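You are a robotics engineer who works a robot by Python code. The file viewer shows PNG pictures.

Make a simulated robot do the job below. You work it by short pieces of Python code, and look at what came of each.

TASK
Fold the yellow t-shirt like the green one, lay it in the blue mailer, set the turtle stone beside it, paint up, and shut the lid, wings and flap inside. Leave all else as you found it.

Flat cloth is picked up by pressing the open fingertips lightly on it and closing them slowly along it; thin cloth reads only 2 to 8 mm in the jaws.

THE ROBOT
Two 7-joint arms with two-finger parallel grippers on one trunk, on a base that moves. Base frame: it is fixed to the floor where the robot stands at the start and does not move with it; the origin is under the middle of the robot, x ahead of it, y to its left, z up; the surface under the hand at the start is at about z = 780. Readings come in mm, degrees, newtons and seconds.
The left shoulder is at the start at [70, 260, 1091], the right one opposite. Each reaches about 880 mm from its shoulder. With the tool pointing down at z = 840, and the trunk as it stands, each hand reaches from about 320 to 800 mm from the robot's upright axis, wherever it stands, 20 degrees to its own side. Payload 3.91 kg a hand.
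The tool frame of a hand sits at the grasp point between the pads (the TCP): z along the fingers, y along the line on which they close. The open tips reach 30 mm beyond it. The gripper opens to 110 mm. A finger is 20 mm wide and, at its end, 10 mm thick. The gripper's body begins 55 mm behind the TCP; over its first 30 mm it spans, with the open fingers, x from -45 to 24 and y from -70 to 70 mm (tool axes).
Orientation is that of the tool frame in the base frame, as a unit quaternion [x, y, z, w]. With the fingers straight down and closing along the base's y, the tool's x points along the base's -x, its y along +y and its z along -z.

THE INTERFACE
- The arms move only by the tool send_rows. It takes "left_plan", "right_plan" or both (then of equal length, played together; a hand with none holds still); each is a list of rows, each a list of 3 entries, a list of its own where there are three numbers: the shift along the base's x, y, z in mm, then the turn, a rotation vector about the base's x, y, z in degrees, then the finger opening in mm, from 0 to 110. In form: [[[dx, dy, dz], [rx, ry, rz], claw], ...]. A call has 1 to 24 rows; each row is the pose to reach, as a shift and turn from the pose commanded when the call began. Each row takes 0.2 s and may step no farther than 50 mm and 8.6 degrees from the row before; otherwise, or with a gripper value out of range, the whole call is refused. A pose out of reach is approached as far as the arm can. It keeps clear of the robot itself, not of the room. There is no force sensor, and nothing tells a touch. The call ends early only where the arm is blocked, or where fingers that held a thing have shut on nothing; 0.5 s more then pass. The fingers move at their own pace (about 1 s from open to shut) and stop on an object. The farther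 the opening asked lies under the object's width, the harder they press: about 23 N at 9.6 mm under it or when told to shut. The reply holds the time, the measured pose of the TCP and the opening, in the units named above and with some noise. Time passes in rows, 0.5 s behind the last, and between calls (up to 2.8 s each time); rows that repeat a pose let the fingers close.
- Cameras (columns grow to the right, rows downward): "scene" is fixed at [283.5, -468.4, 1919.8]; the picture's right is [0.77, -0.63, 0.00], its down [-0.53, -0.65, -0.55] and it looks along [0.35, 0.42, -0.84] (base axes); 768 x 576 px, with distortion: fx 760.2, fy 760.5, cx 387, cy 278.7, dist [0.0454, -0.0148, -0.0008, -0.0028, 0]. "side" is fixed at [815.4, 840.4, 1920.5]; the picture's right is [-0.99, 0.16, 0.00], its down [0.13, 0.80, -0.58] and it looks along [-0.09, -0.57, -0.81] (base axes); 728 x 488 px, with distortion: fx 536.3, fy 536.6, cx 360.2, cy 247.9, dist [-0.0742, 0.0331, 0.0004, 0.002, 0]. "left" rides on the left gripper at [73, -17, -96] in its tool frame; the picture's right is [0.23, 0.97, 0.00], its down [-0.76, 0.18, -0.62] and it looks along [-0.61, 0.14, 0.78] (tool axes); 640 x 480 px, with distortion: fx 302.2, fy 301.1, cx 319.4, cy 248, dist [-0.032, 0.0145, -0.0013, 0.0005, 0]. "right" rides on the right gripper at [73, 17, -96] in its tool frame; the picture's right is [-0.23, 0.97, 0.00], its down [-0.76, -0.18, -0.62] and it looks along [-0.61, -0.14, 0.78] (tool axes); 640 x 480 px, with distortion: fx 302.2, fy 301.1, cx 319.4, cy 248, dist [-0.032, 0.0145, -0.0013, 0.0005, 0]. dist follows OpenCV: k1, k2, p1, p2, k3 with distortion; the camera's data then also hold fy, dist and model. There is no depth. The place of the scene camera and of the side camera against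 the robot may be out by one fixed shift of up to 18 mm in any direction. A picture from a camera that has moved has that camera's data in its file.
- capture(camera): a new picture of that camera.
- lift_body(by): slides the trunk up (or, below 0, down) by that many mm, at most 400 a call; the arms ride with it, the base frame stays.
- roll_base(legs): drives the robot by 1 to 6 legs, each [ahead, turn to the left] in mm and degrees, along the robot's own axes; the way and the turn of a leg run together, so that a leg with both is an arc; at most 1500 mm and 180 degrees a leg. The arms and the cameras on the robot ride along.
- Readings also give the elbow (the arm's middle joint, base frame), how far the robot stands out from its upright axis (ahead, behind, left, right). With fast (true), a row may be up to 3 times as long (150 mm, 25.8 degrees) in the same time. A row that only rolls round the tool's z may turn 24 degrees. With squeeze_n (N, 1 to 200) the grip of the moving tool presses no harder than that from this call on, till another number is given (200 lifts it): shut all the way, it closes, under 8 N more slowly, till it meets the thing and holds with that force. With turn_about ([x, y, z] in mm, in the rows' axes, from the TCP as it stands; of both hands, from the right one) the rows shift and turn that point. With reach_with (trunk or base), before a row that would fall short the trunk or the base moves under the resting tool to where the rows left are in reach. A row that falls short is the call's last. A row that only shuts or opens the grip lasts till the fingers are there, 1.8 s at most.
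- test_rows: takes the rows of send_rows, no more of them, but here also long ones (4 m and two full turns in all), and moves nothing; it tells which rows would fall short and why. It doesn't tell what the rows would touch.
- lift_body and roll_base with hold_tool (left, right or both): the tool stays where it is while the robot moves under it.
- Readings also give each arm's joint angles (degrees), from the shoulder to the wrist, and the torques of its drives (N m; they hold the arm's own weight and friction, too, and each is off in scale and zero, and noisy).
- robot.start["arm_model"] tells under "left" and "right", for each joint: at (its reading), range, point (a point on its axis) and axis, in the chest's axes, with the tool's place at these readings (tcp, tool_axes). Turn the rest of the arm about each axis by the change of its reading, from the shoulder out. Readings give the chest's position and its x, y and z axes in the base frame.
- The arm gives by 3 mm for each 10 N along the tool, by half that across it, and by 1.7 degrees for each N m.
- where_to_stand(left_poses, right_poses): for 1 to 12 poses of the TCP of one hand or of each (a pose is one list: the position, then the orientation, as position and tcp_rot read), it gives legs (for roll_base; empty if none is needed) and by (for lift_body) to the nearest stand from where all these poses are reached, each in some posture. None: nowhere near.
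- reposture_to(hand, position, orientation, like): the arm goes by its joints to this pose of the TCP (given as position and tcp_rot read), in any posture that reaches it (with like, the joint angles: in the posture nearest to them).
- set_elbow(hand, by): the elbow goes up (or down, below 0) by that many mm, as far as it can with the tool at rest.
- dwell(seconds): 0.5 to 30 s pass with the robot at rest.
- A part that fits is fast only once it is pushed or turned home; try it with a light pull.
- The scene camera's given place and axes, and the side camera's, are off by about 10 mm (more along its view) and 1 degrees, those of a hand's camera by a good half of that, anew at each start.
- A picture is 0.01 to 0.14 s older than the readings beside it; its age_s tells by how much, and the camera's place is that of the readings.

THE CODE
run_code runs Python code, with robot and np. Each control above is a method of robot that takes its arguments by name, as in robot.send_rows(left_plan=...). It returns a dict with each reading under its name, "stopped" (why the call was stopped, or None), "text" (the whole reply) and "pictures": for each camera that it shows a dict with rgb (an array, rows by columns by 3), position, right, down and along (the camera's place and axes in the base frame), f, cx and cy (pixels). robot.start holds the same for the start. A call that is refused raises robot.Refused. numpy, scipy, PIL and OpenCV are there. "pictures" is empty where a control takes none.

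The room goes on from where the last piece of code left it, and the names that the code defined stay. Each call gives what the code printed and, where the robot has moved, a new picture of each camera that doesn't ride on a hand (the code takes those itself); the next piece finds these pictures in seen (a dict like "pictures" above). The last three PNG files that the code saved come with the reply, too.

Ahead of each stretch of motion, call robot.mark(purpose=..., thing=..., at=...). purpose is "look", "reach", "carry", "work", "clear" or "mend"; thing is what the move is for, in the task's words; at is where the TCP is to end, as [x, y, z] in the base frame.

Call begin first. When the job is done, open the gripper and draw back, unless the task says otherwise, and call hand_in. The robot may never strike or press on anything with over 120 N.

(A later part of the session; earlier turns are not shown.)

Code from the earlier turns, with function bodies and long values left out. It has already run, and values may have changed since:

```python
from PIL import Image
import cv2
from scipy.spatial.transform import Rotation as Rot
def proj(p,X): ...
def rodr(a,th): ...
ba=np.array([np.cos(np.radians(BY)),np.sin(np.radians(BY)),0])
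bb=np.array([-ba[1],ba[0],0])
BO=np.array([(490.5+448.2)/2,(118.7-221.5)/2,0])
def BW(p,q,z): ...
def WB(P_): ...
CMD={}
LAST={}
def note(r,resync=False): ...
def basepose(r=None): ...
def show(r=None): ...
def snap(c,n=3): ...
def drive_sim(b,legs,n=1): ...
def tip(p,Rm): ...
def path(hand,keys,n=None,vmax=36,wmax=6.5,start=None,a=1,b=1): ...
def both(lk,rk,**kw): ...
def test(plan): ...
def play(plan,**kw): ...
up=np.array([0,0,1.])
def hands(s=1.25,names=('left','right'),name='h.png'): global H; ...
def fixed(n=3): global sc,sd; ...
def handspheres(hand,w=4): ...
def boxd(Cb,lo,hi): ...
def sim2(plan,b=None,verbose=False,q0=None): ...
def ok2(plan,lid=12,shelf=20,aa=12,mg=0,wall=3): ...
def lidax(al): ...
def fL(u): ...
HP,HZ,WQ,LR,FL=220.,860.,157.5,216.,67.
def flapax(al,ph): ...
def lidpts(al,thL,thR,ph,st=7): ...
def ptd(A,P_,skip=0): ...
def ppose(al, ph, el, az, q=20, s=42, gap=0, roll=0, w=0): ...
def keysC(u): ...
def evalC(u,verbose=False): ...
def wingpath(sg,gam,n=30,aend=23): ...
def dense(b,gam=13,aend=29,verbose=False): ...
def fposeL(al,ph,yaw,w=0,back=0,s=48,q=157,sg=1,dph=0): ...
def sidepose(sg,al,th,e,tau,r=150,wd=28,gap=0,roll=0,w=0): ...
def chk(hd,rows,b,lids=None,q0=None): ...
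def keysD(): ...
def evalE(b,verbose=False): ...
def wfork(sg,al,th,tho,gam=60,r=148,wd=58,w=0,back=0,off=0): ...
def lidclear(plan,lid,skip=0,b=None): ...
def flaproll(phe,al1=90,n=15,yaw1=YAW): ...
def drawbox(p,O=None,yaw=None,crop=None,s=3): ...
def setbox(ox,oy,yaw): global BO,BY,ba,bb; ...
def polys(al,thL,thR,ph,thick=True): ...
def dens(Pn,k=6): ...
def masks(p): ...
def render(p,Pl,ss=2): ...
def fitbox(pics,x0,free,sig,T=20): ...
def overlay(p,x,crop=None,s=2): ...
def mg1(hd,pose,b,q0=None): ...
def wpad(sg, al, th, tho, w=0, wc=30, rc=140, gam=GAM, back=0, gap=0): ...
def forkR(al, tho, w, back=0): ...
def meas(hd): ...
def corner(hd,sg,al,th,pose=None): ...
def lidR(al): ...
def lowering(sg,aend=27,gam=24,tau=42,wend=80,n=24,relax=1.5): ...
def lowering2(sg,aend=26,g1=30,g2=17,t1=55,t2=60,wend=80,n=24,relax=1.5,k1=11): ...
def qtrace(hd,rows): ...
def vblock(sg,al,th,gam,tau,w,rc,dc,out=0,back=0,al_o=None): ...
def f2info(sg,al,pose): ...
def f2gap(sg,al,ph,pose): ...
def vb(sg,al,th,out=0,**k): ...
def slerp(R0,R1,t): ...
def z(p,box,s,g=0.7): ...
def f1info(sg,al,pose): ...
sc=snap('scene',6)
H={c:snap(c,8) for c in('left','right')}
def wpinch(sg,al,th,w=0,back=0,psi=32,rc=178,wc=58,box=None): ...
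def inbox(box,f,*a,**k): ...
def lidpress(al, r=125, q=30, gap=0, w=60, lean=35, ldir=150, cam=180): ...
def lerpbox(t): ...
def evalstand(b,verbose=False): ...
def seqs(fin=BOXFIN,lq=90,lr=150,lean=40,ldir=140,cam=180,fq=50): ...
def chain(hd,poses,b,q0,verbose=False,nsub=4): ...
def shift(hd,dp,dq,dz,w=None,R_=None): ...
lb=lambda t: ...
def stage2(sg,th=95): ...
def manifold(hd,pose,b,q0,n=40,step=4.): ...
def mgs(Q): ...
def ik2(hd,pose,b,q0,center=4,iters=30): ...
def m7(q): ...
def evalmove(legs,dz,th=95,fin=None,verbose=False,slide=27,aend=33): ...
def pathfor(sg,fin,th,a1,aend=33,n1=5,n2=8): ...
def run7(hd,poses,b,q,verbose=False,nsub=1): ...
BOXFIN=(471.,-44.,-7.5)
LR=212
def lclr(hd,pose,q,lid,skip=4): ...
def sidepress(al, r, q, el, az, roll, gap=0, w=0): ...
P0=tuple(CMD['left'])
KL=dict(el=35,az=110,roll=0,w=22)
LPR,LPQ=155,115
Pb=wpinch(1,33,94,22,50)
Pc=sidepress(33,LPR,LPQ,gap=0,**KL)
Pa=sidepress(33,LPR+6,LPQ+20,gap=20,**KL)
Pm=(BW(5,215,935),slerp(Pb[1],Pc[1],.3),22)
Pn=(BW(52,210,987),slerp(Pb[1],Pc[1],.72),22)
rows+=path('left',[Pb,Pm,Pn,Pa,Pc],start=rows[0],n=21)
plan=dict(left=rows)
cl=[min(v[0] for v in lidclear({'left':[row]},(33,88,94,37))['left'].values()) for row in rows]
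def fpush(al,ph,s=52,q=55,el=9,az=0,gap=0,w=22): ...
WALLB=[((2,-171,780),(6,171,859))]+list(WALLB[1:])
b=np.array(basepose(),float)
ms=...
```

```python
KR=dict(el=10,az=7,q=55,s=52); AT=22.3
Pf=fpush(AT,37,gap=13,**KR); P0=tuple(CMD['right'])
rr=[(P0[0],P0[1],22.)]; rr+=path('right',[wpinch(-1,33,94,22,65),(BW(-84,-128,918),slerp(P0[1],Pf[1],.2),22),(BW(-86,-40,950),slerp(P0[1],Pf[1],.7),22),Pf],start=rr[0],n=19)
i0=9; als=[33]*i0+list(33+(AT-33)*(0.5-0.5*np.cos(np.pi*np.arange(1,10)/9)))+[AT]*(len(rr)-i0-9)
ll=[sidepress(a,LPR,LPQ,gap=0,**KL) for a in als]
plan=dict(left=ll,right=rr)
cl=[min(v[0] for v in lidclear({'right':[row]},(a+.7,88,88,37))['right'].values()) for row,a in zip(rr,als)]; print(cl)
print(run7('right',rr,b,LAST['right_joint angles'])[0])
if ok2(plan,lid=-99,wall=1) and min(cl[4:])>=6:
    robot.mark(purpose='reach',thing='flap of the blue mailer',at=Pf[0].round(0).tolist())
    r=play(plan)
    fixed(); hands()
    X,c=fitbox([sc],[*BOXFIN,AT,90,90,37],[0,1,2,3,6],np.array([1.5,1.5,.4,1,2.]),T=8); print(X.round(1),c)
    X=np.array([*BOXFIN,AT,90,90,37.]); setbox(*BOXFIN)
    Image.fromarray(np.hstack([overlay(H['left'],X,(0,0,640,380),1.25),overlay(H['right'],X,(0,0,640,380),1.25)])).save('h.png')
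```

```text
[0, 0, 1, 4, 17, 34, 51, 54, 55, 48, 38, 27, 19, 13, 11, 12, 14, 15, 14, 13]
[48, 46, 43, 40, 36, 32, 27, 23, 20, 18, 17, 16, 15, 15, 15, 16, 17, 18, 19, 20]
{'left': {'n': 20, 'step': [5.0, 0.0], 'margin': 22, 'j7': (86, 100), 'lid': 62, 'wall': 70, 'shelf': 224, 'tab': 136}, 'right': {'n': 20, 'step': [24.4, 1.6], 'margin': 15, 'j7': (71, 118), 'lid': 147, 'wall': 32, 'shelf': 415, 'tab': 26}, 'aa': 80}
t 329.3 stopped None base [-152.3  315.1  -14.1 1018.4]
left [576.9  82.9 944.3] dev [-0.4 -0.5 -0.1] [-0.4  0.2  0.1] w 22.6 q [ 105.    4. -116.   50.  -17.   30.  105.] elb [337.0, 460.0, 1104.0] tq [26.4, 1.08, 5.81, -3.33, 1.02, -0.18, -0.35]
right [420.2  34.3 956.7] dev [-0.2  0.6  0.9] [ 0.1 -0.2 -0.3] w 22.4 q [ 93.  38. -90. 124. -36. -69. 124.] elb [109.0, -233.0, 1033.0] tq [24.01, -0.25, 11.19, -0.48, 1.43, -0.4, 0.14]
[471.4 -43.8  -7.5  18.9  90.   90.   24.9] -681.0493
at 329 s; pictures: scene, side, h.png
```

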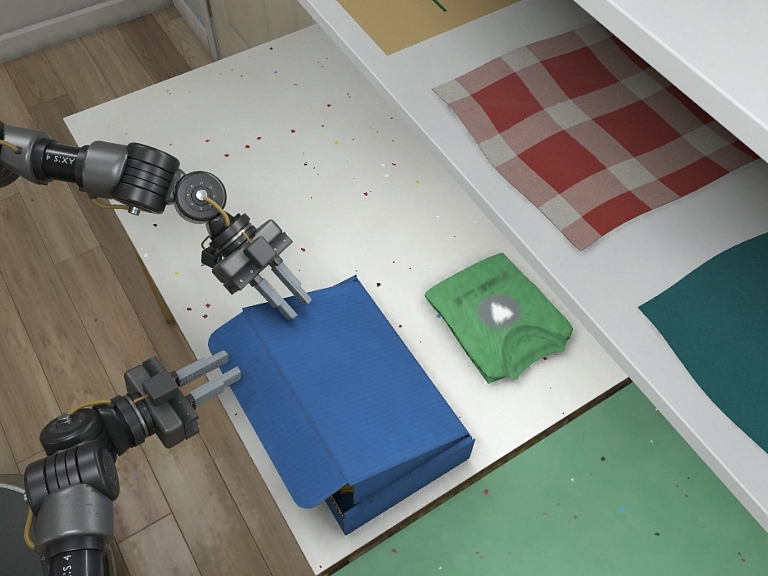

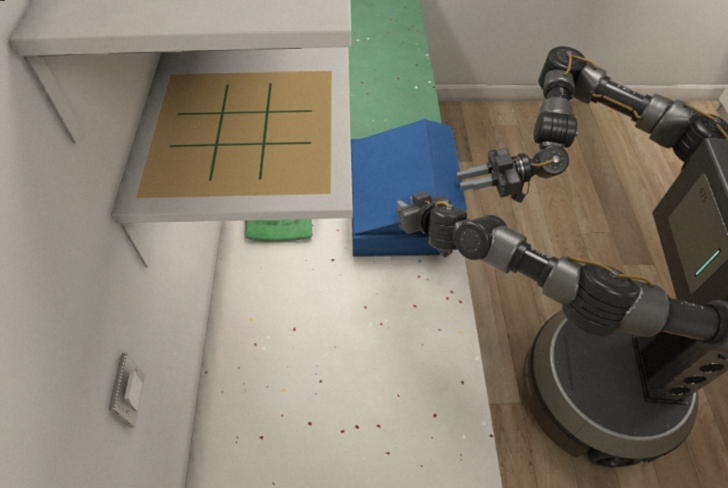

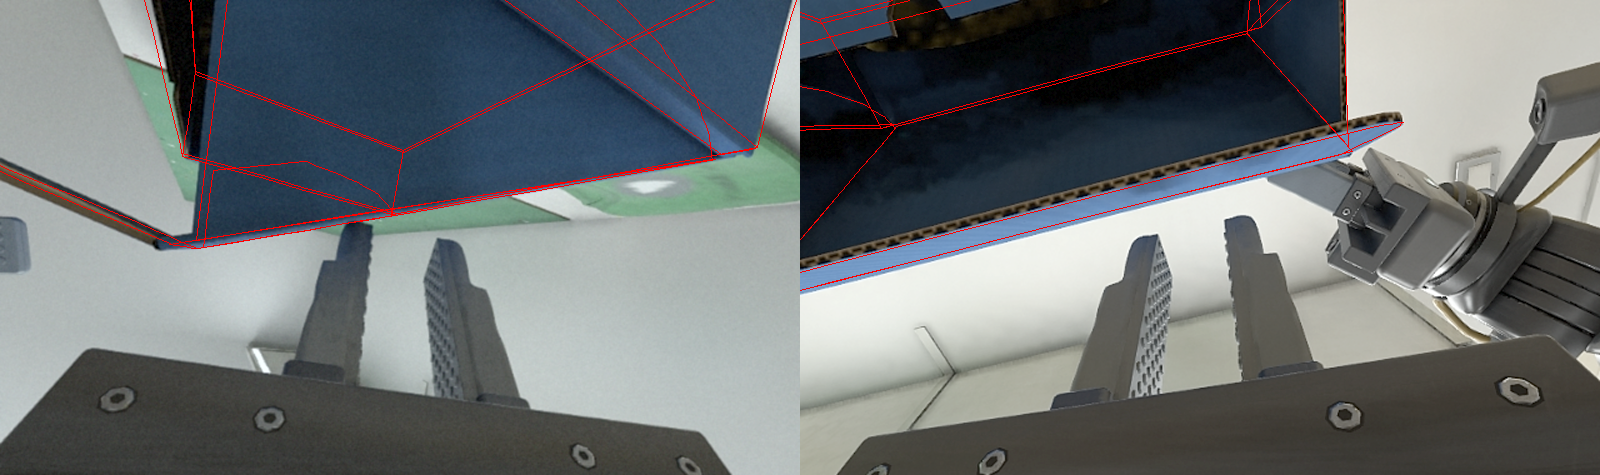

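```python
def sideview(p,q,pr=(-70,110),zr=(830,970),s=5,gain=.55):
    ps=np.arange(pr[0],pr[1],1/s); zs=np.arange(zr[1],zr[0],-1/s); P_,Z_=np.meshgrid(ps,zs)
    Xw=BO+P_.ravel()[:,None]*ba+q*bb+Z_.ravel()[:,None]*up; uv=proj(p,Xw).astype(np.float32)
    im=np.ascontiguousarray(cv2.remap(p['rgb'],uv[:,0].reshape(P_.shape),uv[:,1].reshape(P_.shape),cv2.INTER_CUBIC)); im=(255*(im/255.)**gain).astype(np.uint8); ov=im.copy()
    f=lambda a,z_:(int(round((a-pr[0])*s)),int(round((zr[1]-z_)*s)))
    for a in range(-100,260,10):
        cv2.line(ov,f(a,zr[0]),f(a,zr[1]),(255,0,0),1)
        if a%20==0: cv2.putText(im,str(a),(f(a,0)[0]+2,12),0,0.4,(255,0,0),1)
    for a in range(780,1000,10): cv2.line(ov,f(pr[0],a),f(pr[1],a),(255,0,0),1); cv2.putText(im,str(a),(2,f(0,a)[1]-2),0,0.4,(255,0,0),1)
    return cv2.addWeighted(im,0.82,ov,0.18,0)
H={c:snap(c,6) for c in('left','right')}
print(WB(H['left']['position']).round(0),WB(H['right']['position']).round(0))
Image.fromarray(np.hstack([sideview(H['left'],152,(-60,90)),sideview(H['left'],169,(-60,90))])).save('a.png')
Image.fromarray(z(H['right'],(0,0,640,260),2.3,.5)).save('b.png')
```

```text
[ 30. 247. 940.] [-165.   75.  907.]
at 329 s; pictures: a.png, b.png
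```

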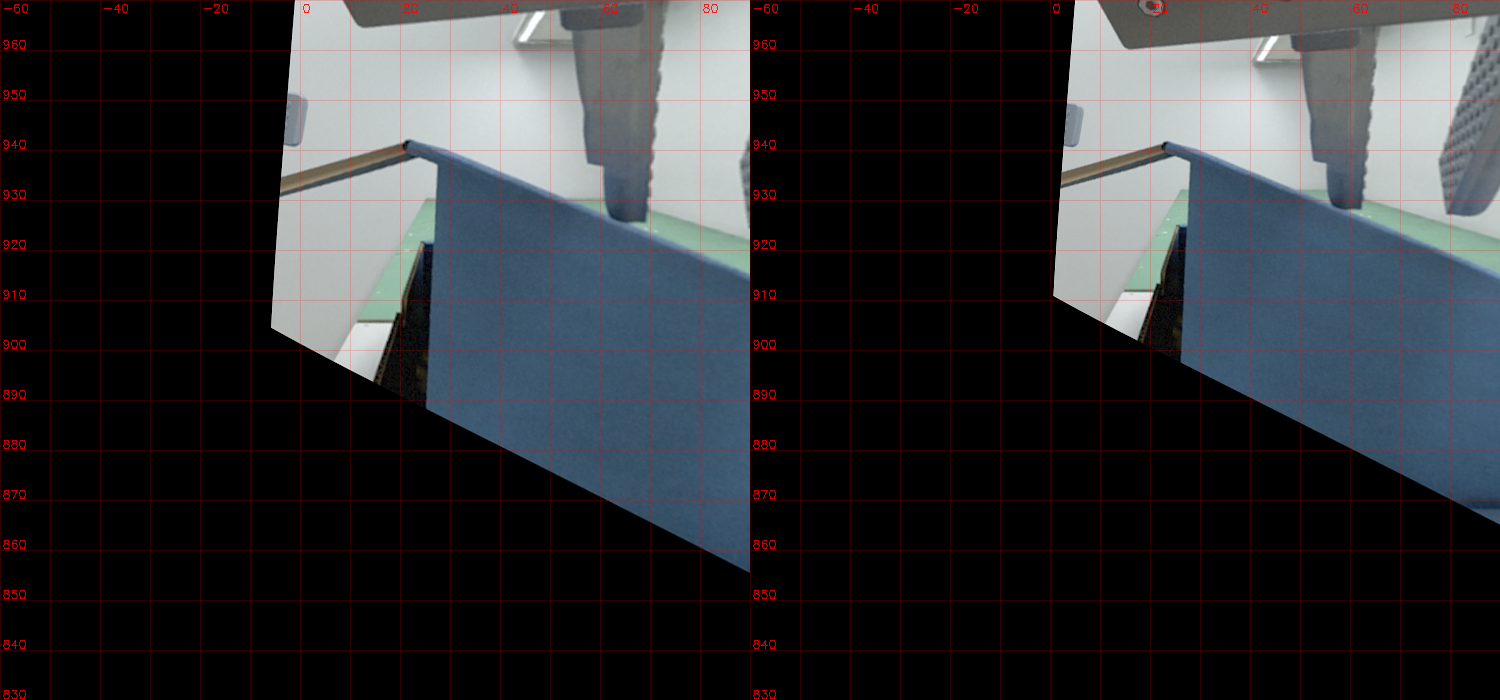

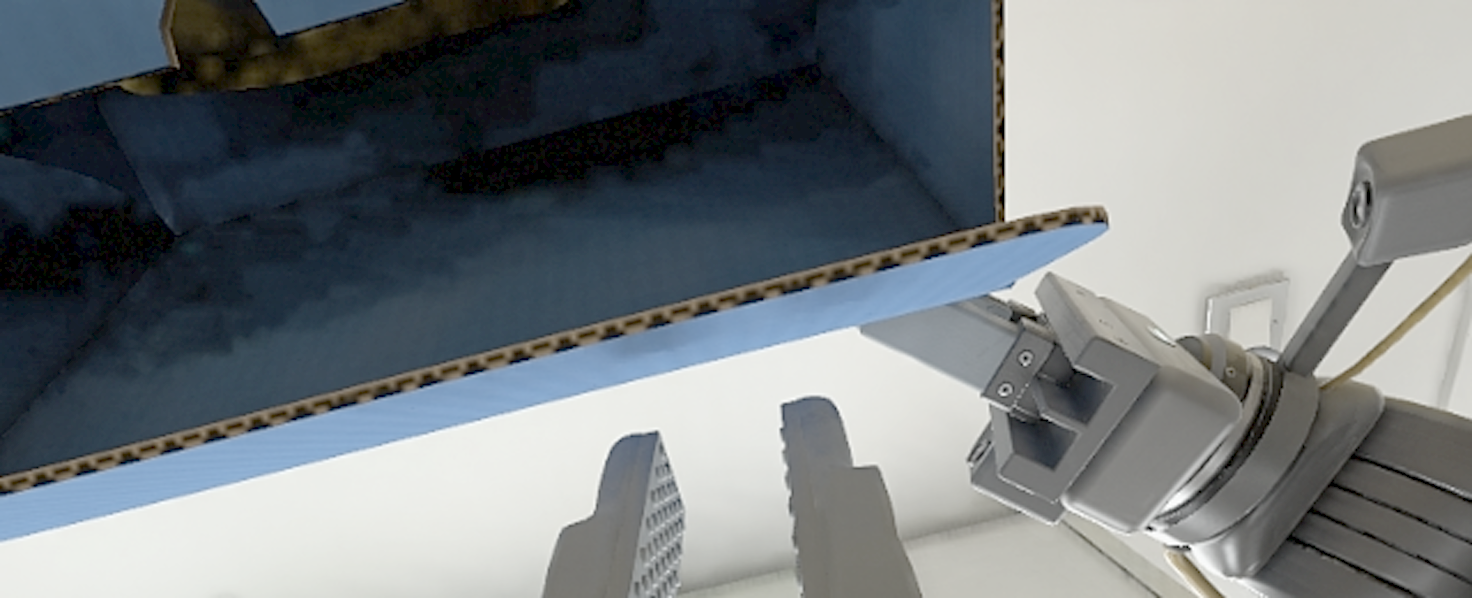

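```python
LR=214; FL=68; AT=22.1
rr=path('right',[fpush(AT,p_,**KR) for p_ in(40,50,60,70,80,88)],vmax=9)
plan=dict(right=rr)
if ok2(plan,lid=-99,wall=1):
    robot.mark(purpose='work',thing='flap of the blue mailer',at=rr[-1][0].round(0).tolist())
    r=play(plan)
    fixed(); hands()
    X=np.array([*BOXFIN,AT,90,90,88.]); setbox(*BOXFIN)
    Image.fromarray(np.hstack([overlay(H['left'],X,(0,0,640,380),1.25),overlay(H['right'],X,(0,0,640,380),1.25)])).save('h.png')
    Image.fromarray(np.hstack([sideview(H['left'],152,(-20,110)),overlay(sc,X,(190,260,500,560),2.4)[:700]])).save('a.png')
```

```text
{'right': {'n': 10, 'step': [7.3, 0.0], 'margin': 20, 'j7': (89, 120), 'lid': 216, 'wall': 37, 'shelf': 430, 'tab': 42}, 'aa': 81}
t 331.6 stopped None base [-152.4  315.   -14.1 1018.4]
left [577.   82.8 944.1] dev [-0.3 -0.6 -0.3] [-0.3  0.1  0.1] w 22.4 q [ 105.    4. -116.   50.  -17.   30.  105.] elb [337.0, 459.0, 1104.0] tq [28.14, 1.08, 6.79, -3.63, 1.49, -0.23, -0.28]
right [448.7  30.  908.5] dev [-0.3  0.1  0.6] [-0.  -0.2  0. ] w 22.4 q [  89.   38. -103.  117.    5.  -65.   94.] elb [110.0, -233.0, 1004.0] tq [23.03, 0.29, 10.1, 0.73, 1.66, -0.14, 0.08]
at 332 s; pictures: scene, side, h.png, a.png
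```

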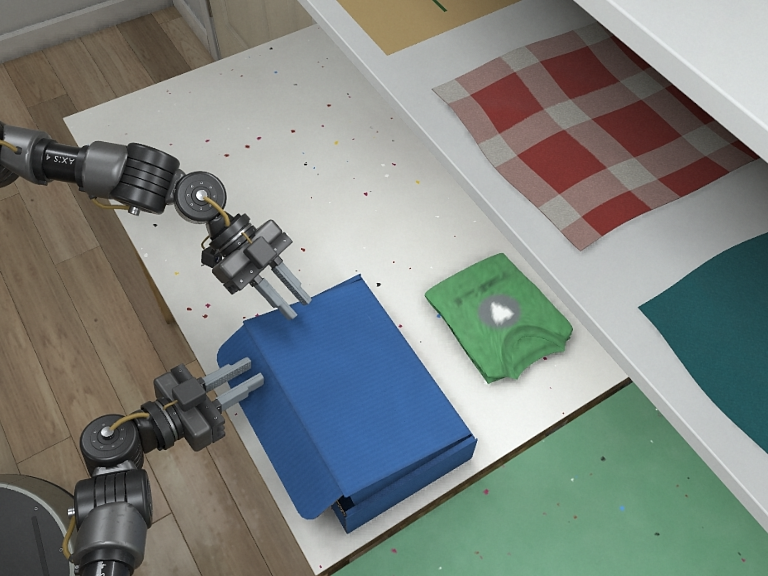

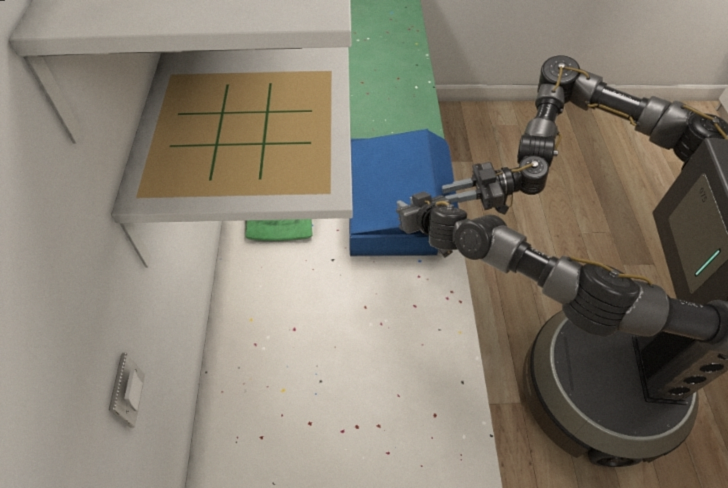

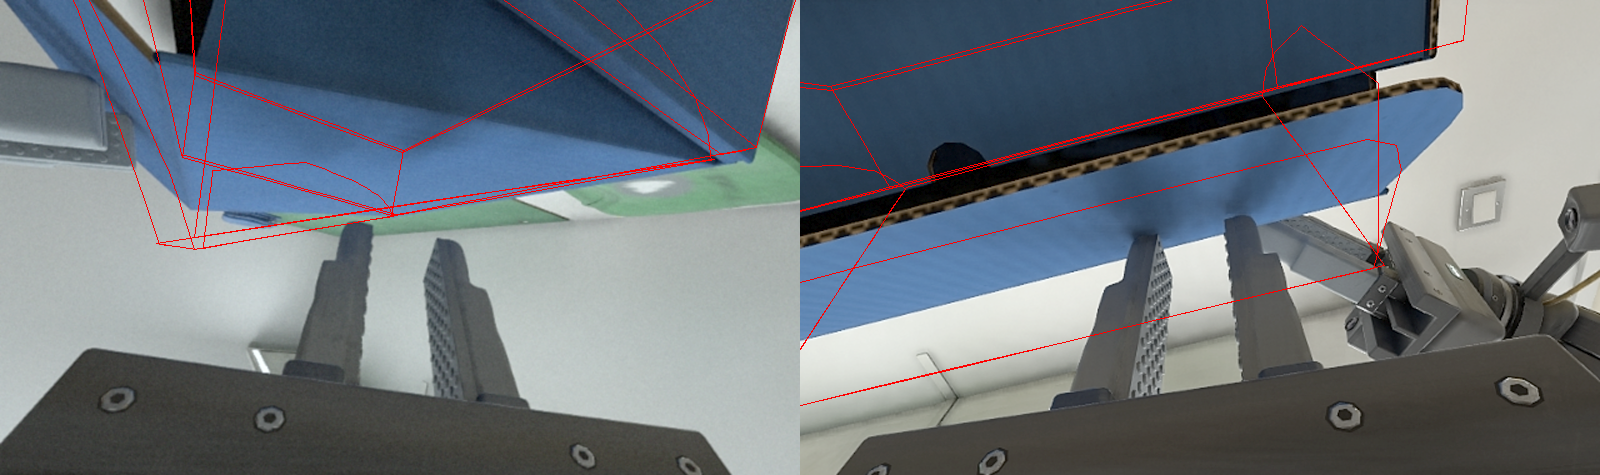

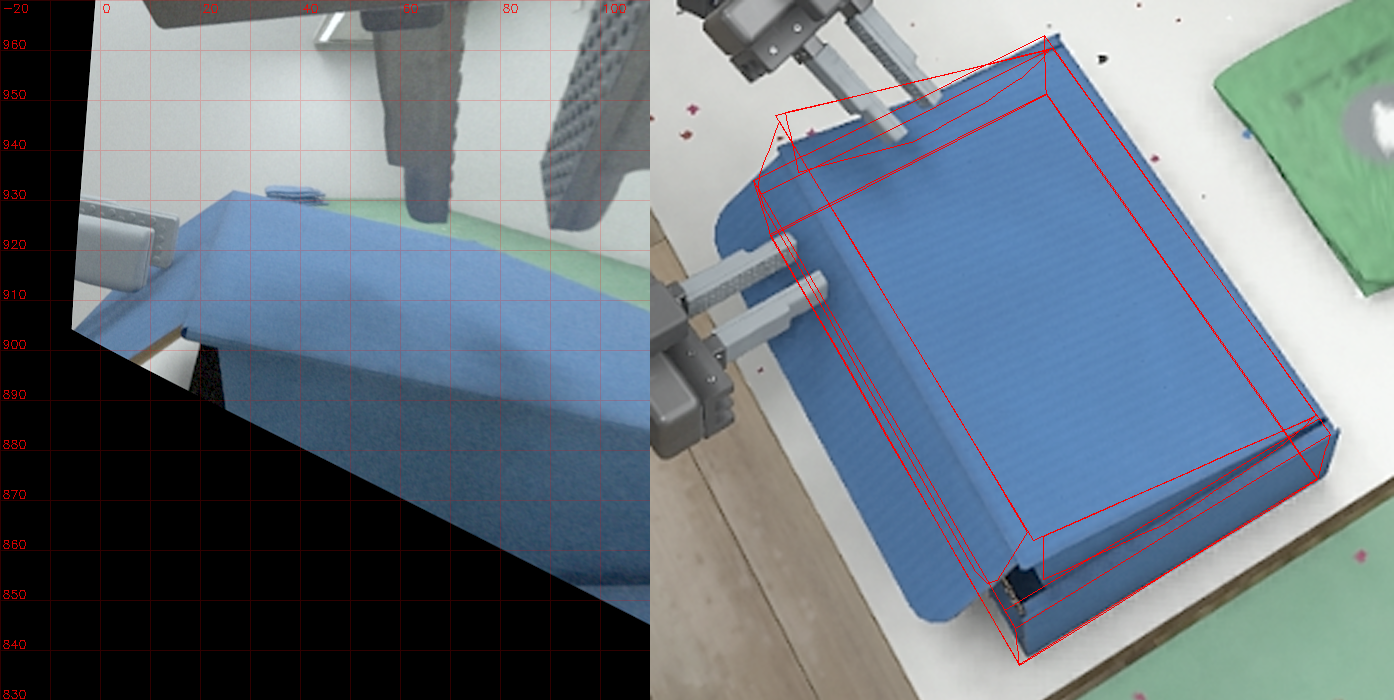

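```python
X,c=fitbox([sc,H['left'],H['right']],[476,-44,-7.6,12,90,90,40],[0,1,2,3,6],np.array([1.5,1.5,.4,1,2.]),T=15); print(X.round(1),c)
X2,c=fitbox([sc],X,[0,1,2],np.array([1.5,1.5,.4]),T=6); print(X2.round(1),c); BOX3=tuple(X2[:3]); setbox(*BOX3)
def frame(el,az,roll):
    e_,a_=np.radians([el,az]); hz=np.cos(a_)*ba+np.sin(a_)*bb; zz=-(np.cos(e_)*hz+np.sin(e_)*up); x=np.sin(e_)*hz-np.cos(e_)*up
    return rodr(zz,np.radians(roll))@np.c_[x,np.cross(zz,x),zz]
def fingerpts(pose,side):
    # surface points of one finger (side=+-1 along tool y), tip to 70 mm back
    p,R_,w=pose; P_=[]
    for zc in np.r_[30,np.arange(27,-45,-3.)]:
        th=10 if zc>13 else 15; hx=7.5 if zc==30 else 10
        for x_ in(-hx,0,hx):
            for y_ in(0,th): P_.append((x_,side*(w/2+y_),zc))
    return p+np.array(P_)@R_.T
def lidgap(P_,al):
    r_,d_=lidax(al); D=P_-BW(HP,0,HZ); k=(abs(D@bb)<WQ+1.5)&(D@r_>0); return (-(D[k]@d_)-1.5).min() if k.any() else 99, (D[k]@r_)[(-(D[k]@d_)).argmin()] if k.any() else 0
def backgap(P_):
    B=WB(P_); k=(B[:,2]<861)&(abs(B[:,1])<171); return ((B[k,0]-221.5).min(),B[k][B[k,0].argmin()].round(0)) if k.any() else (99,None)
def brace(al,el=30,az=95,w=108,zA=843,qA=105,gA=0.5,gB=1.0):
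    best=None; lo,hi=-60,60
    def mk(roll):
        R_=frame(el,az,roll); sA=int(np.sign(R_[:,1]@ba)); p=BW(226,qA,zA)-30*R_[:,2]-sA*(w/2+5)*R_[:,1]
        g,_=backgap(fingerpts((p,R_,w),sA)); p=p+(gA-g)*ba; return (p,R_,float(w)),sA
    rs=np.arange(-55,55,.25); gs=[lidgap(fingerpts(mk(r_)[0],-mk(r_)[1]),al)[0] for r_ in rs[::8]]
    gs=np.interp(rs,rs[::8],gs); roll=rs[np.abs(gs-gB).argmin()]; P_,sA=mk(roll); return P_,sA,roll
b=np.array(basepose(),float)
for el,az in((30,95),(25,92),(35,100),(20,90)):
    P_,sA,roll=brace(23.5,el,az); print(el,az,roll,WB(P_[0]).round(0),lidgap(fingerpts(P_,-sA),23.5),backgap(fingerpts(P_,sA)),round(lidgap(fingerpts(P_,sA),23.5)[0],1))
    for legs in([(0,-20)],[(0,-30)],[(60,-20)],[(90,-15)],[(100,-25)],[(130,0)]):
        b1=np.array(drive_sim(b,legs)[-1]); q=np.array(LAST['left_joint angles'])
        for bq in drive_sim(b,legs,3): q,e,_=ik2('left',tuple(CMD['left']),np.array(bq),q)
        ms,q=run7('left',[tuple(CMD['left']),P_],b1,q,nsub=6); print('    ',legs,ms,q.round(0))
```

```text
[476.1 -45.6  -8.   12.1  90.   90.   45.9] -5475.287
[475.5 -45.1  -8.   12.1  90.   90.   45.9] -1106.5233
30 95 -37.0 [188. 109. 889.] (np.float64(0.7907135469106557), np.float64(86.21219825975467)) (np.float64(0.4999999999998863), array([222., 143., 860.])) 2.9
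     [(0, -20)] [40, -6] [  91.   15. -121.   16.   -0.   61.  136.]
     [(0, -30)] [40, 24] [ 93.  38. -97.  39. -36.  44. 104.]
     [(60, -20)] [41, 35] [ 92.  31. -94.  51. -34.  35. 108.]
     [(90, -15)] [42, 39] [ 92.  27. -93.  55. -33.  32. 110.]
     [(100, -25)] [32, 37] [ 92.  48. -93.  75. -32.  24. 114.]
     [(130, 0)] [41, 21] [ 92.   1. -96.  37. -33.  40. 108.]
25 92 -36.75 [186. 116. 888.] (np.float64(0.9050317013963101), np.float64(90.47433334742516)) (np.float64(0.5), array([222., 153., 860.])) 99
     [(0, -20)] [40, -10] [  89.   19. -115.   20.   -0.   61.  130.]
     [(0, -30)] [40, 23] [ 91.  39. -96.  38. -31.  49. 103.]
     [(60, -20)] [41, 35] [ 90.  33. -93.  50. -30.  40. 106.]
     [(90, -15)] [42, 39] [ 90.  29. -92.  54. -29.  37. 108.]
     [(100, -25)] [32, 37] [ 89.  50. -92.  74. -26.  29. 112.]
     [(130, 0)] [41, 21] [ 90.   3. -95.  37. -29.  44. 106.]
35 100 -37.0 [190. 101. 889.] (np.float64(0.9547269355670553), np.float64(79.33328334931994)) (np.float64(0.5), array([222., 135., 860.])) 1.7
     [(0, -20)] [40, -2] [  91.   11. -128.   10.    0.   60.  143.]
     [(0, -30)] [40, 25] [ 95.  37. -97.  41. -40.  36. 106.]
     [(60, -20)] [41, 36] [ 94.  30. -94.  52. -38.  28. 111.]
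     [(90, -15)] [42, 40] [ 94.  25. -93.  56. -38.  26. 113.]
     [(100, -25)] [32, 37] [ 94.  46. -93.  76. -37.  18. 118.]
     [(130, 0)] [41, 22] [ 94.  -1. -96.  37. -37.  34. 111.]
20 90 -36.5 [185. 121. 886.] (np.float64(1.025960491037932), np.float64(93.58576143241909)) (np.float64(0.5), array([222., 112., 840.])) 99
     [(0, -20)] [40, -12] [  87.   19. -109.   18.   -0.   64.  126.]
     [(0, -30)] [40, 22] [ 88.  40. -94.  38. -26.  53. 103.]
     [(60, -20)] [41, 35] [ 87.  34. -91.  50. -25.  44. 106.]
     [(90, -15)] [42, 39] [ 87.  30. -90.  54. -25.  41. 107.]
     [(100, -25)] [32, 37] [ 86.  51. -91.  74. -21.  33. 111.]
     [(130, 0)] [41, 21] [ 88.   4. -93.  37. -25.  48. 105.]
at 332 s; pictures: none, as the robot has not moved
```

```python
def epush(pe,ze,q=108,el=8,az=0,w=22,xoff=1.0):
    # the middle of the fingertips' end faces at (pe, ze) in the box frame
    R_=frame(el,180+az,0); lead=abs(R_[:,1]@ba)*(w/2+8)
    return (tip(BW(pe-lead,q,ze)-xoff*R_[:,0],R_),R_,float(w))
def edge(al,ph):
    r_,d_=lidax(al); f_,n_=flapax(al,ph); return WB(BW(HP,0,HZ)+LR*r_+FL*f_)[[0,2]]
print(edge(12,44),edge(22,42),edge(23,105))
for legs in([(0,-30)],[(40,-25)],[(55,-22)],[(70,-18)]):
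    b1=np.array(drive_sim(b,legs)[-1]); P_,sA,roll=brace(23.5,25,88); q=np.array(LAST['left_joint angles'])
    for bq in drive_sim(b,legs,3): q,e,_=ik2('left',tuple(CMD['left']),np.array(bq),q)
    ms,q=run7('left',[tuple(CMD['left']),P_],b1,q,nsub=6); print(legs,b1.round(0),'left',ms)
    for az in(0,12):
        Pw=epush(-75,885,az=az); _,q=run7('right',[tuple(CMD['right']),epush(-20,925,q=70,az=az),epush(-70,915,q=95,az=az),Pw],b,LAST['right_joint angles'],nsub=3); m0=_
        mm=[]
        for bq in drive_sim(b,legs,3): q,e,_=ik2('right',Pw,np.array(bq),q); mm.append(int(m7(q)))
        ms,q=run7('right',[Pw,epush(-45,920,az=az),epush(-45,873,az=az),epush(14,876,az=az)],b1,q,nsub=4); print('    right',az,m0,mm,ms,q.round(0))
```

```text
[-47.  868.5] [-42.3 916.9] [ 13.5 876.3]
[(0, -30)] [-152.  315.  -44. 1018.] left [40, 14]
    right 0 [27, 24, 15, 16] [26, 26, 15] [16, 17, 17, 12] [ 79. -11. -97.  76.   6. -51.  85.]
    right 12 [27, 23, 14, 14] [24, 33, 26] [26, 23, 23, 17] [ 71.  -6. -84.  77.   1. -35.  71.]
[(40, -25)] [-117.  297.  -39. 1018.] left [40, 29]
    right 0 [27, 24, 15, 16] [22, 27, 21] [21, 22, 20, 19] [  86.   -4. -106.   91.    6.  -63.   96.]
    right 12 [27, 23, 14, 14] [20, 25, 30] [30, 30, 30, 25] [ 67.   3. -82.  93.   4. -46.  66.]
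[(55, -22)] [-103.  292.  -36. 1018.] left [41, 31]
    right 0 [27, 24, 15, 16] [20, 23, 25] [25, 26, 22, 21] [  91.   -1. -111.   97.    2.  -69.  107.]
    right 12 [27, 23, 14, 14] [18, 22, 25] [25, 26, 30, 30] [ 65.   7. -81.  99.   7. -51.  62.]
[(70, -18)] [ -88.  288.  -32. 1018.] left [41, 30]
    right 0 [27, 24, 15, 16] [18, 19, 21] [21, 22, 25, 25] [  96.    2. -114.  105.   -7.  -75.  120.]
    right 12 [27, 23, 14, 14] [16, 17, 19] [19, 20, 23, 28] [ 62.  12. -79. 107.  11. -55.  57.]
at 332 s; pictures: none, as the robot has not moved
```

```python
Pw=epush(-74,903,az=5)
plan=dict(right=path('right',[epush(-6,922,q=60,el=10,az=7),epush(-48,920,q=85,az=6),Pw],vmax=16))
if ok2(plan,lid=-99,wall=1):
    robot.mark(purpose='mend',thing='flap of the blue mailer',at=Pw[0].round(0).tolist())
    r=play(plan)
    fixed(); hands()
    X,c=fitbox([sc,H['left'],H['right']],[*BOX3,16,90,90,42],[0,1,2,3,6],np.array([1,1,.3,4,3.]),T=15); print(X.round(1),c); setbox(*BOX3)
    Image.fromarray(np.hstack([overlay(H['left'],X,(0,0,640,380),1.25),overlay(H['right'],X,(0,0,640,380),1.25)])).save('h.png')
    Image.fromarray(np.hstack([sideview(H['left'],152,(-20,110)),overlay(sc,X,(190,260,500,560),2.4)[:700]])).save('a.png')
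```

```text
{'right': {'n': 10, 'step': [17.0, 0.6], 'margin': 4, 'j7': (81, 118), 'lid': 221, 'wall': 46, 'shelf': 434, 'tab': 39}, 'aa': 80}
t 334.1 stopped None base [-152.4  315.1  -14.1 1019. ]
left [577.   82.9 943.9] dev [-0.3 -0.5 -0.5] [-0.3  0.1  0.1] w 22.4 q [ 105.    4. -116.   50.  -17.   30.  105.] elb [337.0, 459.0, 1104.0] tq [28.73, 1.32, 6.92, -3.26, 1.4, -0.17, -0.25]
right [386.   74.  908.4] dev [-0.   0.2  0.2] [-0. -0.  0.] w 22.4 q [ 115.   18. -144.  129.   24.  -85.  116.] elb [161.0, -131.0, 1151.0] tq [23.23, 0.61, 6.95, -0.16, 1.45, -0.32, 0.14]
[476.3 -46.4  -7.8  15.3  90.   90.   38.2] -2630.3958
at 334 s; pictures: scene, side, h.png, a.png
```

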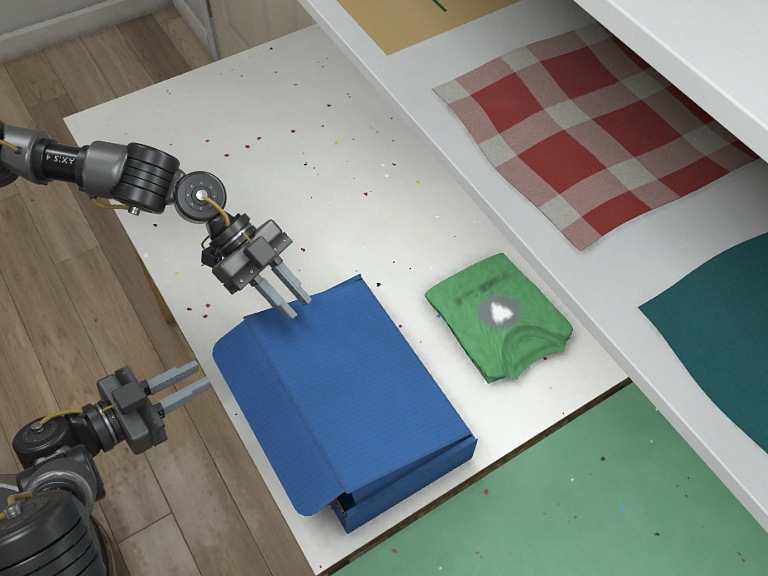

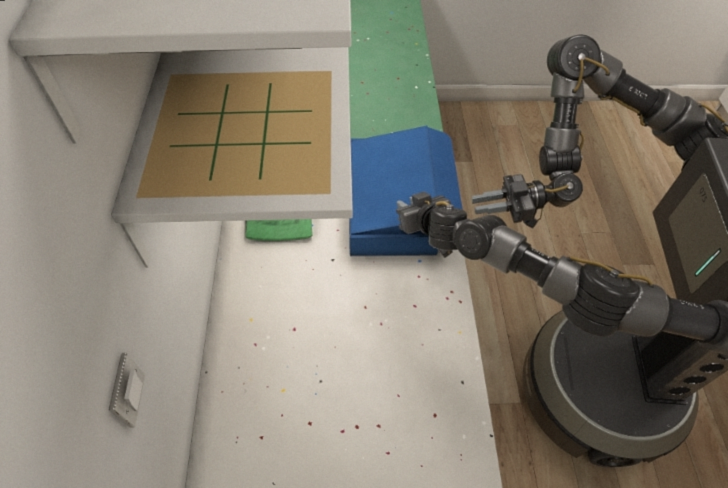

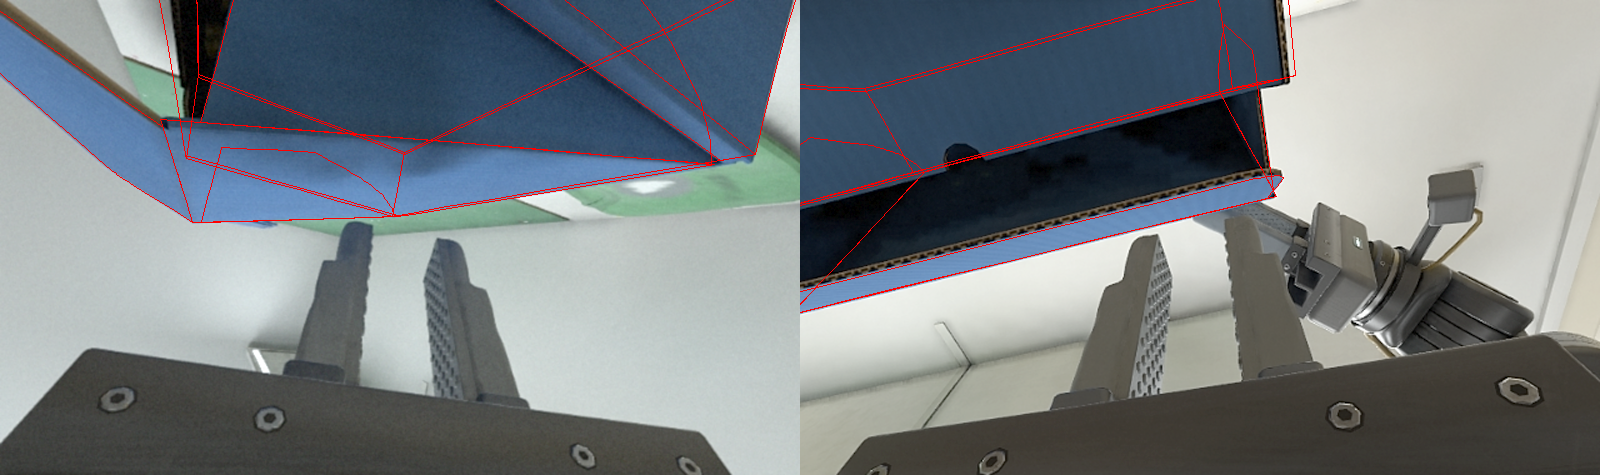

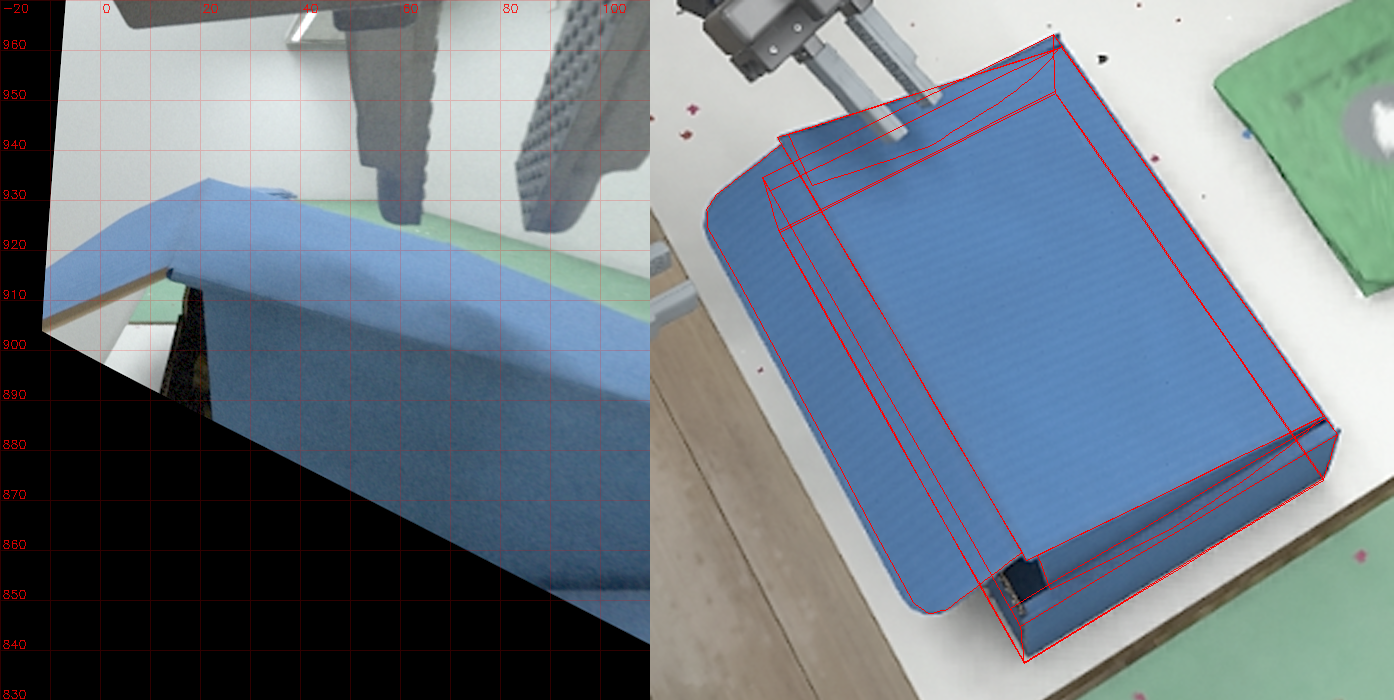

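```python
b=np.array(basepose(),float); legs=[(45,-24)]
for hd in('left','right'):
    q=np.array(LAST[hd+'_joint angles']); mm=[]
    for bq in drive_sim(b,legs,6): q,e,_=ik2(hd,tuple(CMD[hd]),np.array(bq),q); mm.append(int(m7(q)) if e<1 else -int(e))
    print(hd,mm,q.round(0))
robot.mark(purpose='reach',thing='back wall of the blue mailer',at=CMD['left'][0].round(0).tolist())
r=robot.roll_base(legs=[list(l) for l in legs],hold_tool='both'); note(r); print(r['stopped']); show(); note(r,True)
fixed(); hands()
X,c=fitbox([sc,H['left'],H['right']],X,[0,1,2,3,6],np.array([1,1,.3,1,2.]),T=15); print(X.round(1),c)
Image.fromarray(np.hstack([overlay(H['left'],X,(0,0,640,380),1.25),overlay(H['right'],X,(0,0,640,380),1.25)])).save('h.png')
```

```text
left [34, 37, 39, 41, 43, 45] [ 107.   52. -102.   98.  -36.    2.  102.]
right [13, 19, 22, 24, 26, 27] [  94.    4. -111.  115.    9.  -74.  100.]
None
t 338.6 stopped None base [-111.7  295.2  -38.3 1018.1]
left [576.9  80.3 943.9] dev [-0.4 -3.1 -0.5] [-0.   0.1 -0.1] w 22.4 q [ 118.   49. -120.   99.  -24.    4.  108.] elb [462.0, 517.0, 1130.0] tq [20.15, -5.32, 9.71, -1.93, 1.63, -0.35, -0.32]
right [386.   72.4 908.6] dev [-0.  -1.4  0.4] [-0.1  0.1 -0.4] w 22.4 q [  90.    5. -108.  115.   12.  -74.   92.] elb [77.0, -192.0, 1012.0] tq [24.35, 0.56, 10.56, 0.62, 1.91, 0.04, 0.13]
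[476.5 -46.5  -7.8  15.3  90.   90.   38.1] -2641.889
at 339 s; pictures: scene, side, h.png
```

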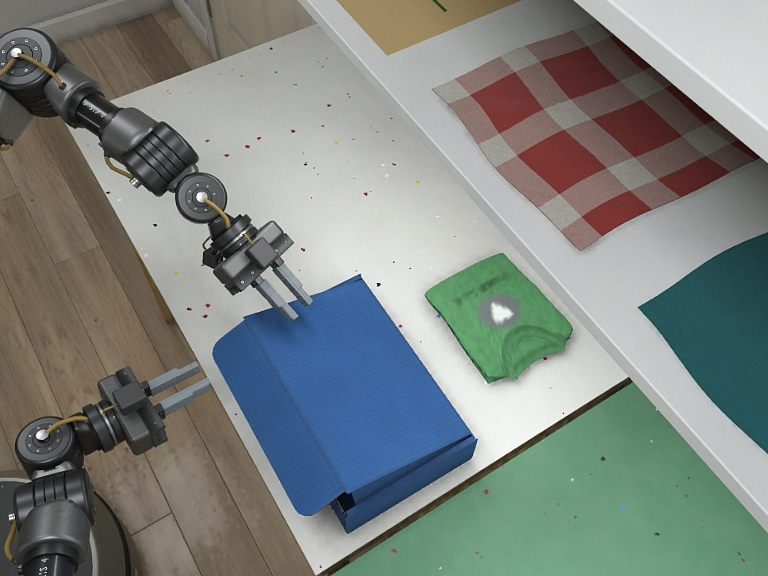

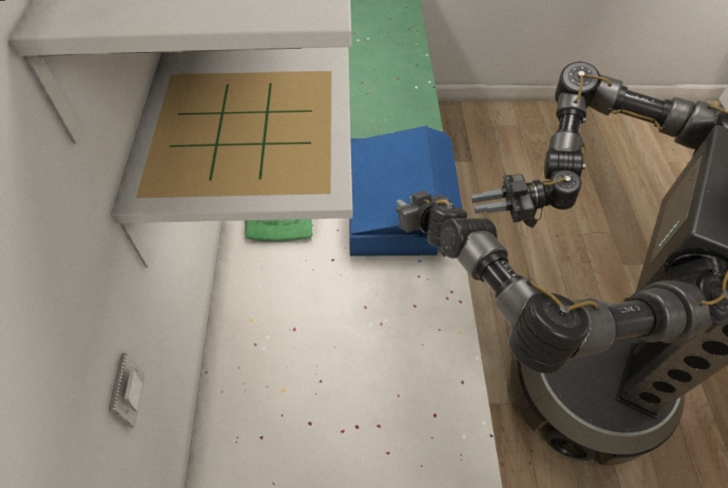

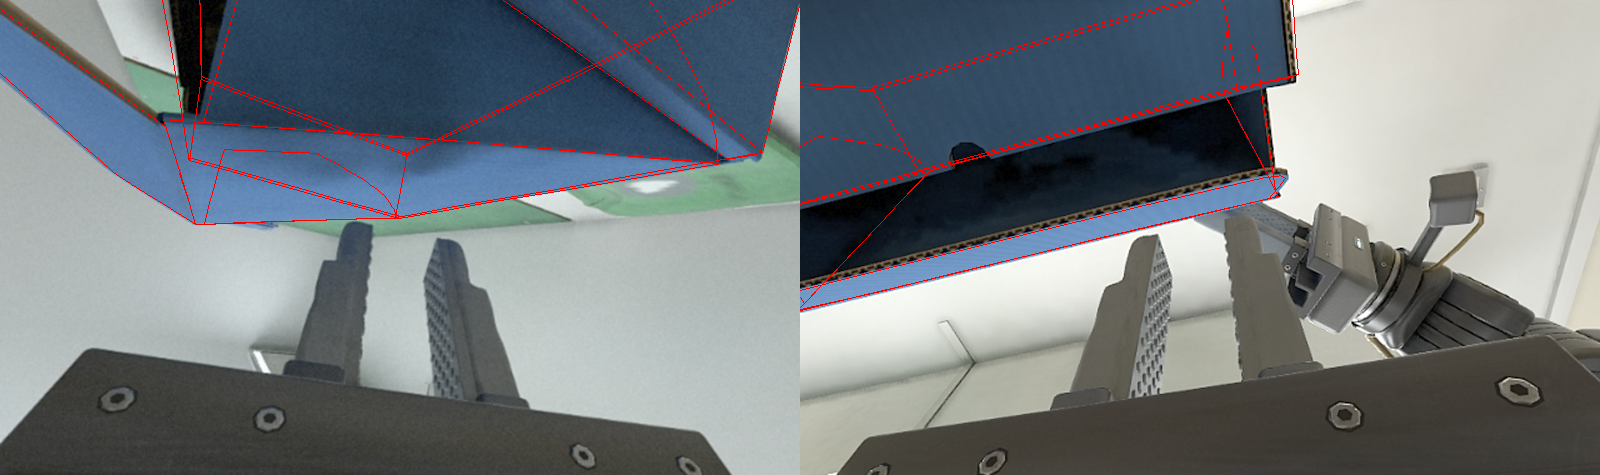

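```python
BOX3=(476.3,-46.3,-7.8); setbox(*BOX3); b=np.array(basepose(),float)
def mv(P_,dp=0,dq=0,dz=0,w=None): return (P_[0]+dp*ba+dq*bb+dz*up,P_[1],P_[2] if w is None else w)
def bodyclear(hd,P_,al):
    S=handspheres(hd,P_[2])[8:]; C=WB(P_[0]+S[:,:3]@P_[1].T); r_=S[:,3]
    return round((boxd(C,(0,-171,780),(222,171,861))-r_).min(),1),round(min(ptd((P_[0]+S[:,:3]@P_[1].T,r_),v) for v in lidpts(al,90,90,100).values()),1),round((C[:,2]-r_).min()-780)
for el,az,qA in((25,88,105),(32,88,108),(38,88,110),(32,88,115)):
    P_,sA,roll=brace(25.5,el,az,qA=qA,zA=845,gA=0.5,gB=0.5); dz=-lidgap(fingerpts(P_,-sA),0)[0]; Pd=mv(P_,dz=dz)
    print(el,az,qA,roll,WB(P_[0]).round(0),np.round(lidgap(fingerpts(P_,-sA),25.5),1),backgap(fingerpts(P_,sA)),round(dz,1),bodyclear('left',P_,24),bodyclear('left',Pd,0),run7('left',[tuple(CMD['left']),P_,Pd],b,LAST['left_joint angles'],nsub=5)[0],WB(fingerpts(P_,-sA)[:6].mean(0)).round(0))
```

```text
25 88 105 -38.0 [186. 118. 891.] [ 0.4 94. ] (np.float64(0.5000000000000284), array([222., 110., 842.])) -40.7 (np.float64(20.0), np.float64(23.4), 80) (np.float64(2.1), np.float64(13.8), 40) [31, 32, 29] [138.  78. 911.]
32 88 108 -39.75 [187. 115. 893.] [ 0.4 92. ] (np.float64(0.5000000000000568), array([222., 113., 843.])) -39.8 (np.float64(23.9), np.float64(27.6), 91) (np.float64(3.1), np.float64(13.3), 51) [31, 27, 25] [140.  71. 909.]
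38 88 110 -41.75 [188. 111. 894.] [ 0.4 89.6] (np.float64(0.4999999999999716), array([222., 115., 844.])) -38.4 (np.float64(28.1), np.float64(31.8), 100) (np.float64(4.1), np.float64(14.0), 62) [31, 22, 19] [143.  65. 907.]
32 88 115 -39.75 [187. 122. 893.] [ 0.4 92. ] (np.float64(0.5), array([222., 120., 843.])) -39.8 (np.float64(29.9), np.float64(31.1), 91) (np.float64(9.1), np.float64(19.2), 51) [31, 28, 26] [140.  78. 909.]
at 339 s; pictures: none, as the robot has not moved
```

```python
PB,sA,roll=brace(25.5,30,88,qA=116,zA=845,gA=0.8,gB=0.5); P0=tuple(CMD['left'])
lk=[(BW(150,132,938),slerp(P0[1],PB[1],.45),80),mv(PB,dp=9,dz=20),mv(PB,dp=5,dz=2),PB]
KE=dict(q=112,el=4,az=3,xoff=0); PE=epush(-56,889.5,**KE)
plan=both(lk,[PE],n=15)
print([(round(min(lidgap(fingerpts(P_,s_),15.5)[0] for s_ in(1,-1)),0),round(backgap(fingerpts(P_,sA))[0],0)) for P_ in plan['left']])
print([bodyclear('left',P_,15.5)[:2] for P_ in plan['left'][::3]])
if ok2(plan,lid=-99,wall=-9):
    robot.mark(purpose='reach',thing='back wall and flap of the blue mailer',at=PB[0].round(0).tolist())
    r=play(plan)
    fixed(); hands()
    X=np.array([*BOX3,15.3,90,90,38.1])
    Image.fromarray(np.hstack([overlay(H['left'],X,(0,0,640,380),1.25),overlay(H['right'],X,(0,0,640,380),1.25)])).save('h.png')
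    Image.fromarray(np.hstack([z(sc,(160,230,420,470),3),z(H['right'],(220,100,420,280),4)])).save('a.png')
```

```text
[(np.float64(18.0), 99), (np.float64(19.0), 99), (np.float64(22.0), 99), (np.float64(24.0), 99), (np.float64(27.0), 99), (np.float64(30.0), 99), (np.float64(32.0), 99), (np.float64(29.0), 99), (np.float64(26.0), 99), (np.float64(22.0), 99), (np.float64(29.0), 99), (np.float64(40.0), 99), (np.float64(31.0), np.float64(9.0)), (np.float64(19.0), np.float64(5.0)), (np.float64(17.0), np.float64(1.0))]
[(np.float64(97.8), np.float64(42.9)), (np.float64(96.0), np.float64(52.0)), (np.float64(82.5), np.float64(65.6)), (np.float64(60.7), np.float64(67.1)), (np.float64(38.4), np.float64(47.2))]
{'left': {'n': 15, 'step': [12.3, 3.5], 'margin': 23, 'j7': (102, 106), 'lid': -24, 'wall': 1, 'shelf': 182, 'tab': 88}, 'right': {'n': 15, 'step': [2.1, 0.4], 'margin': 22, 'j7': (70, 91), 'lid': 273, 'wall': 64, 'shelf': 488, 'tab': 14}, 'aa': 105}
t 342.0 stopped None base [-111.7  295.5  -38.3 1018.1]
left [678.8  53.1 892.1] dev [ 0.4  1.  -0.2] [-0.1 -0.1 -0.2] w 106.2 q [  97.   36. -110.   48.  -21.   50.  116.] elb [480.0, 414.0, 1047.0] tq [26.69, -2.07, 6.87, -1.76, 1.21, 0.29, -0.31]
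right [404.7  75.4 892.1] dev [-0.5  0.5  0.5] [-0.1 -0.1  0. ] w 22.4 q [ 100.   -4. -128.  109.   33.  -75.   96.] elb [107.0, -143.0, 1062.0] tq [23.83, 2.14, 9.48, -1.45, 1.58, -0.15, 0.1]
at 342 s; pictures: scene, side, h.png, a.png
```

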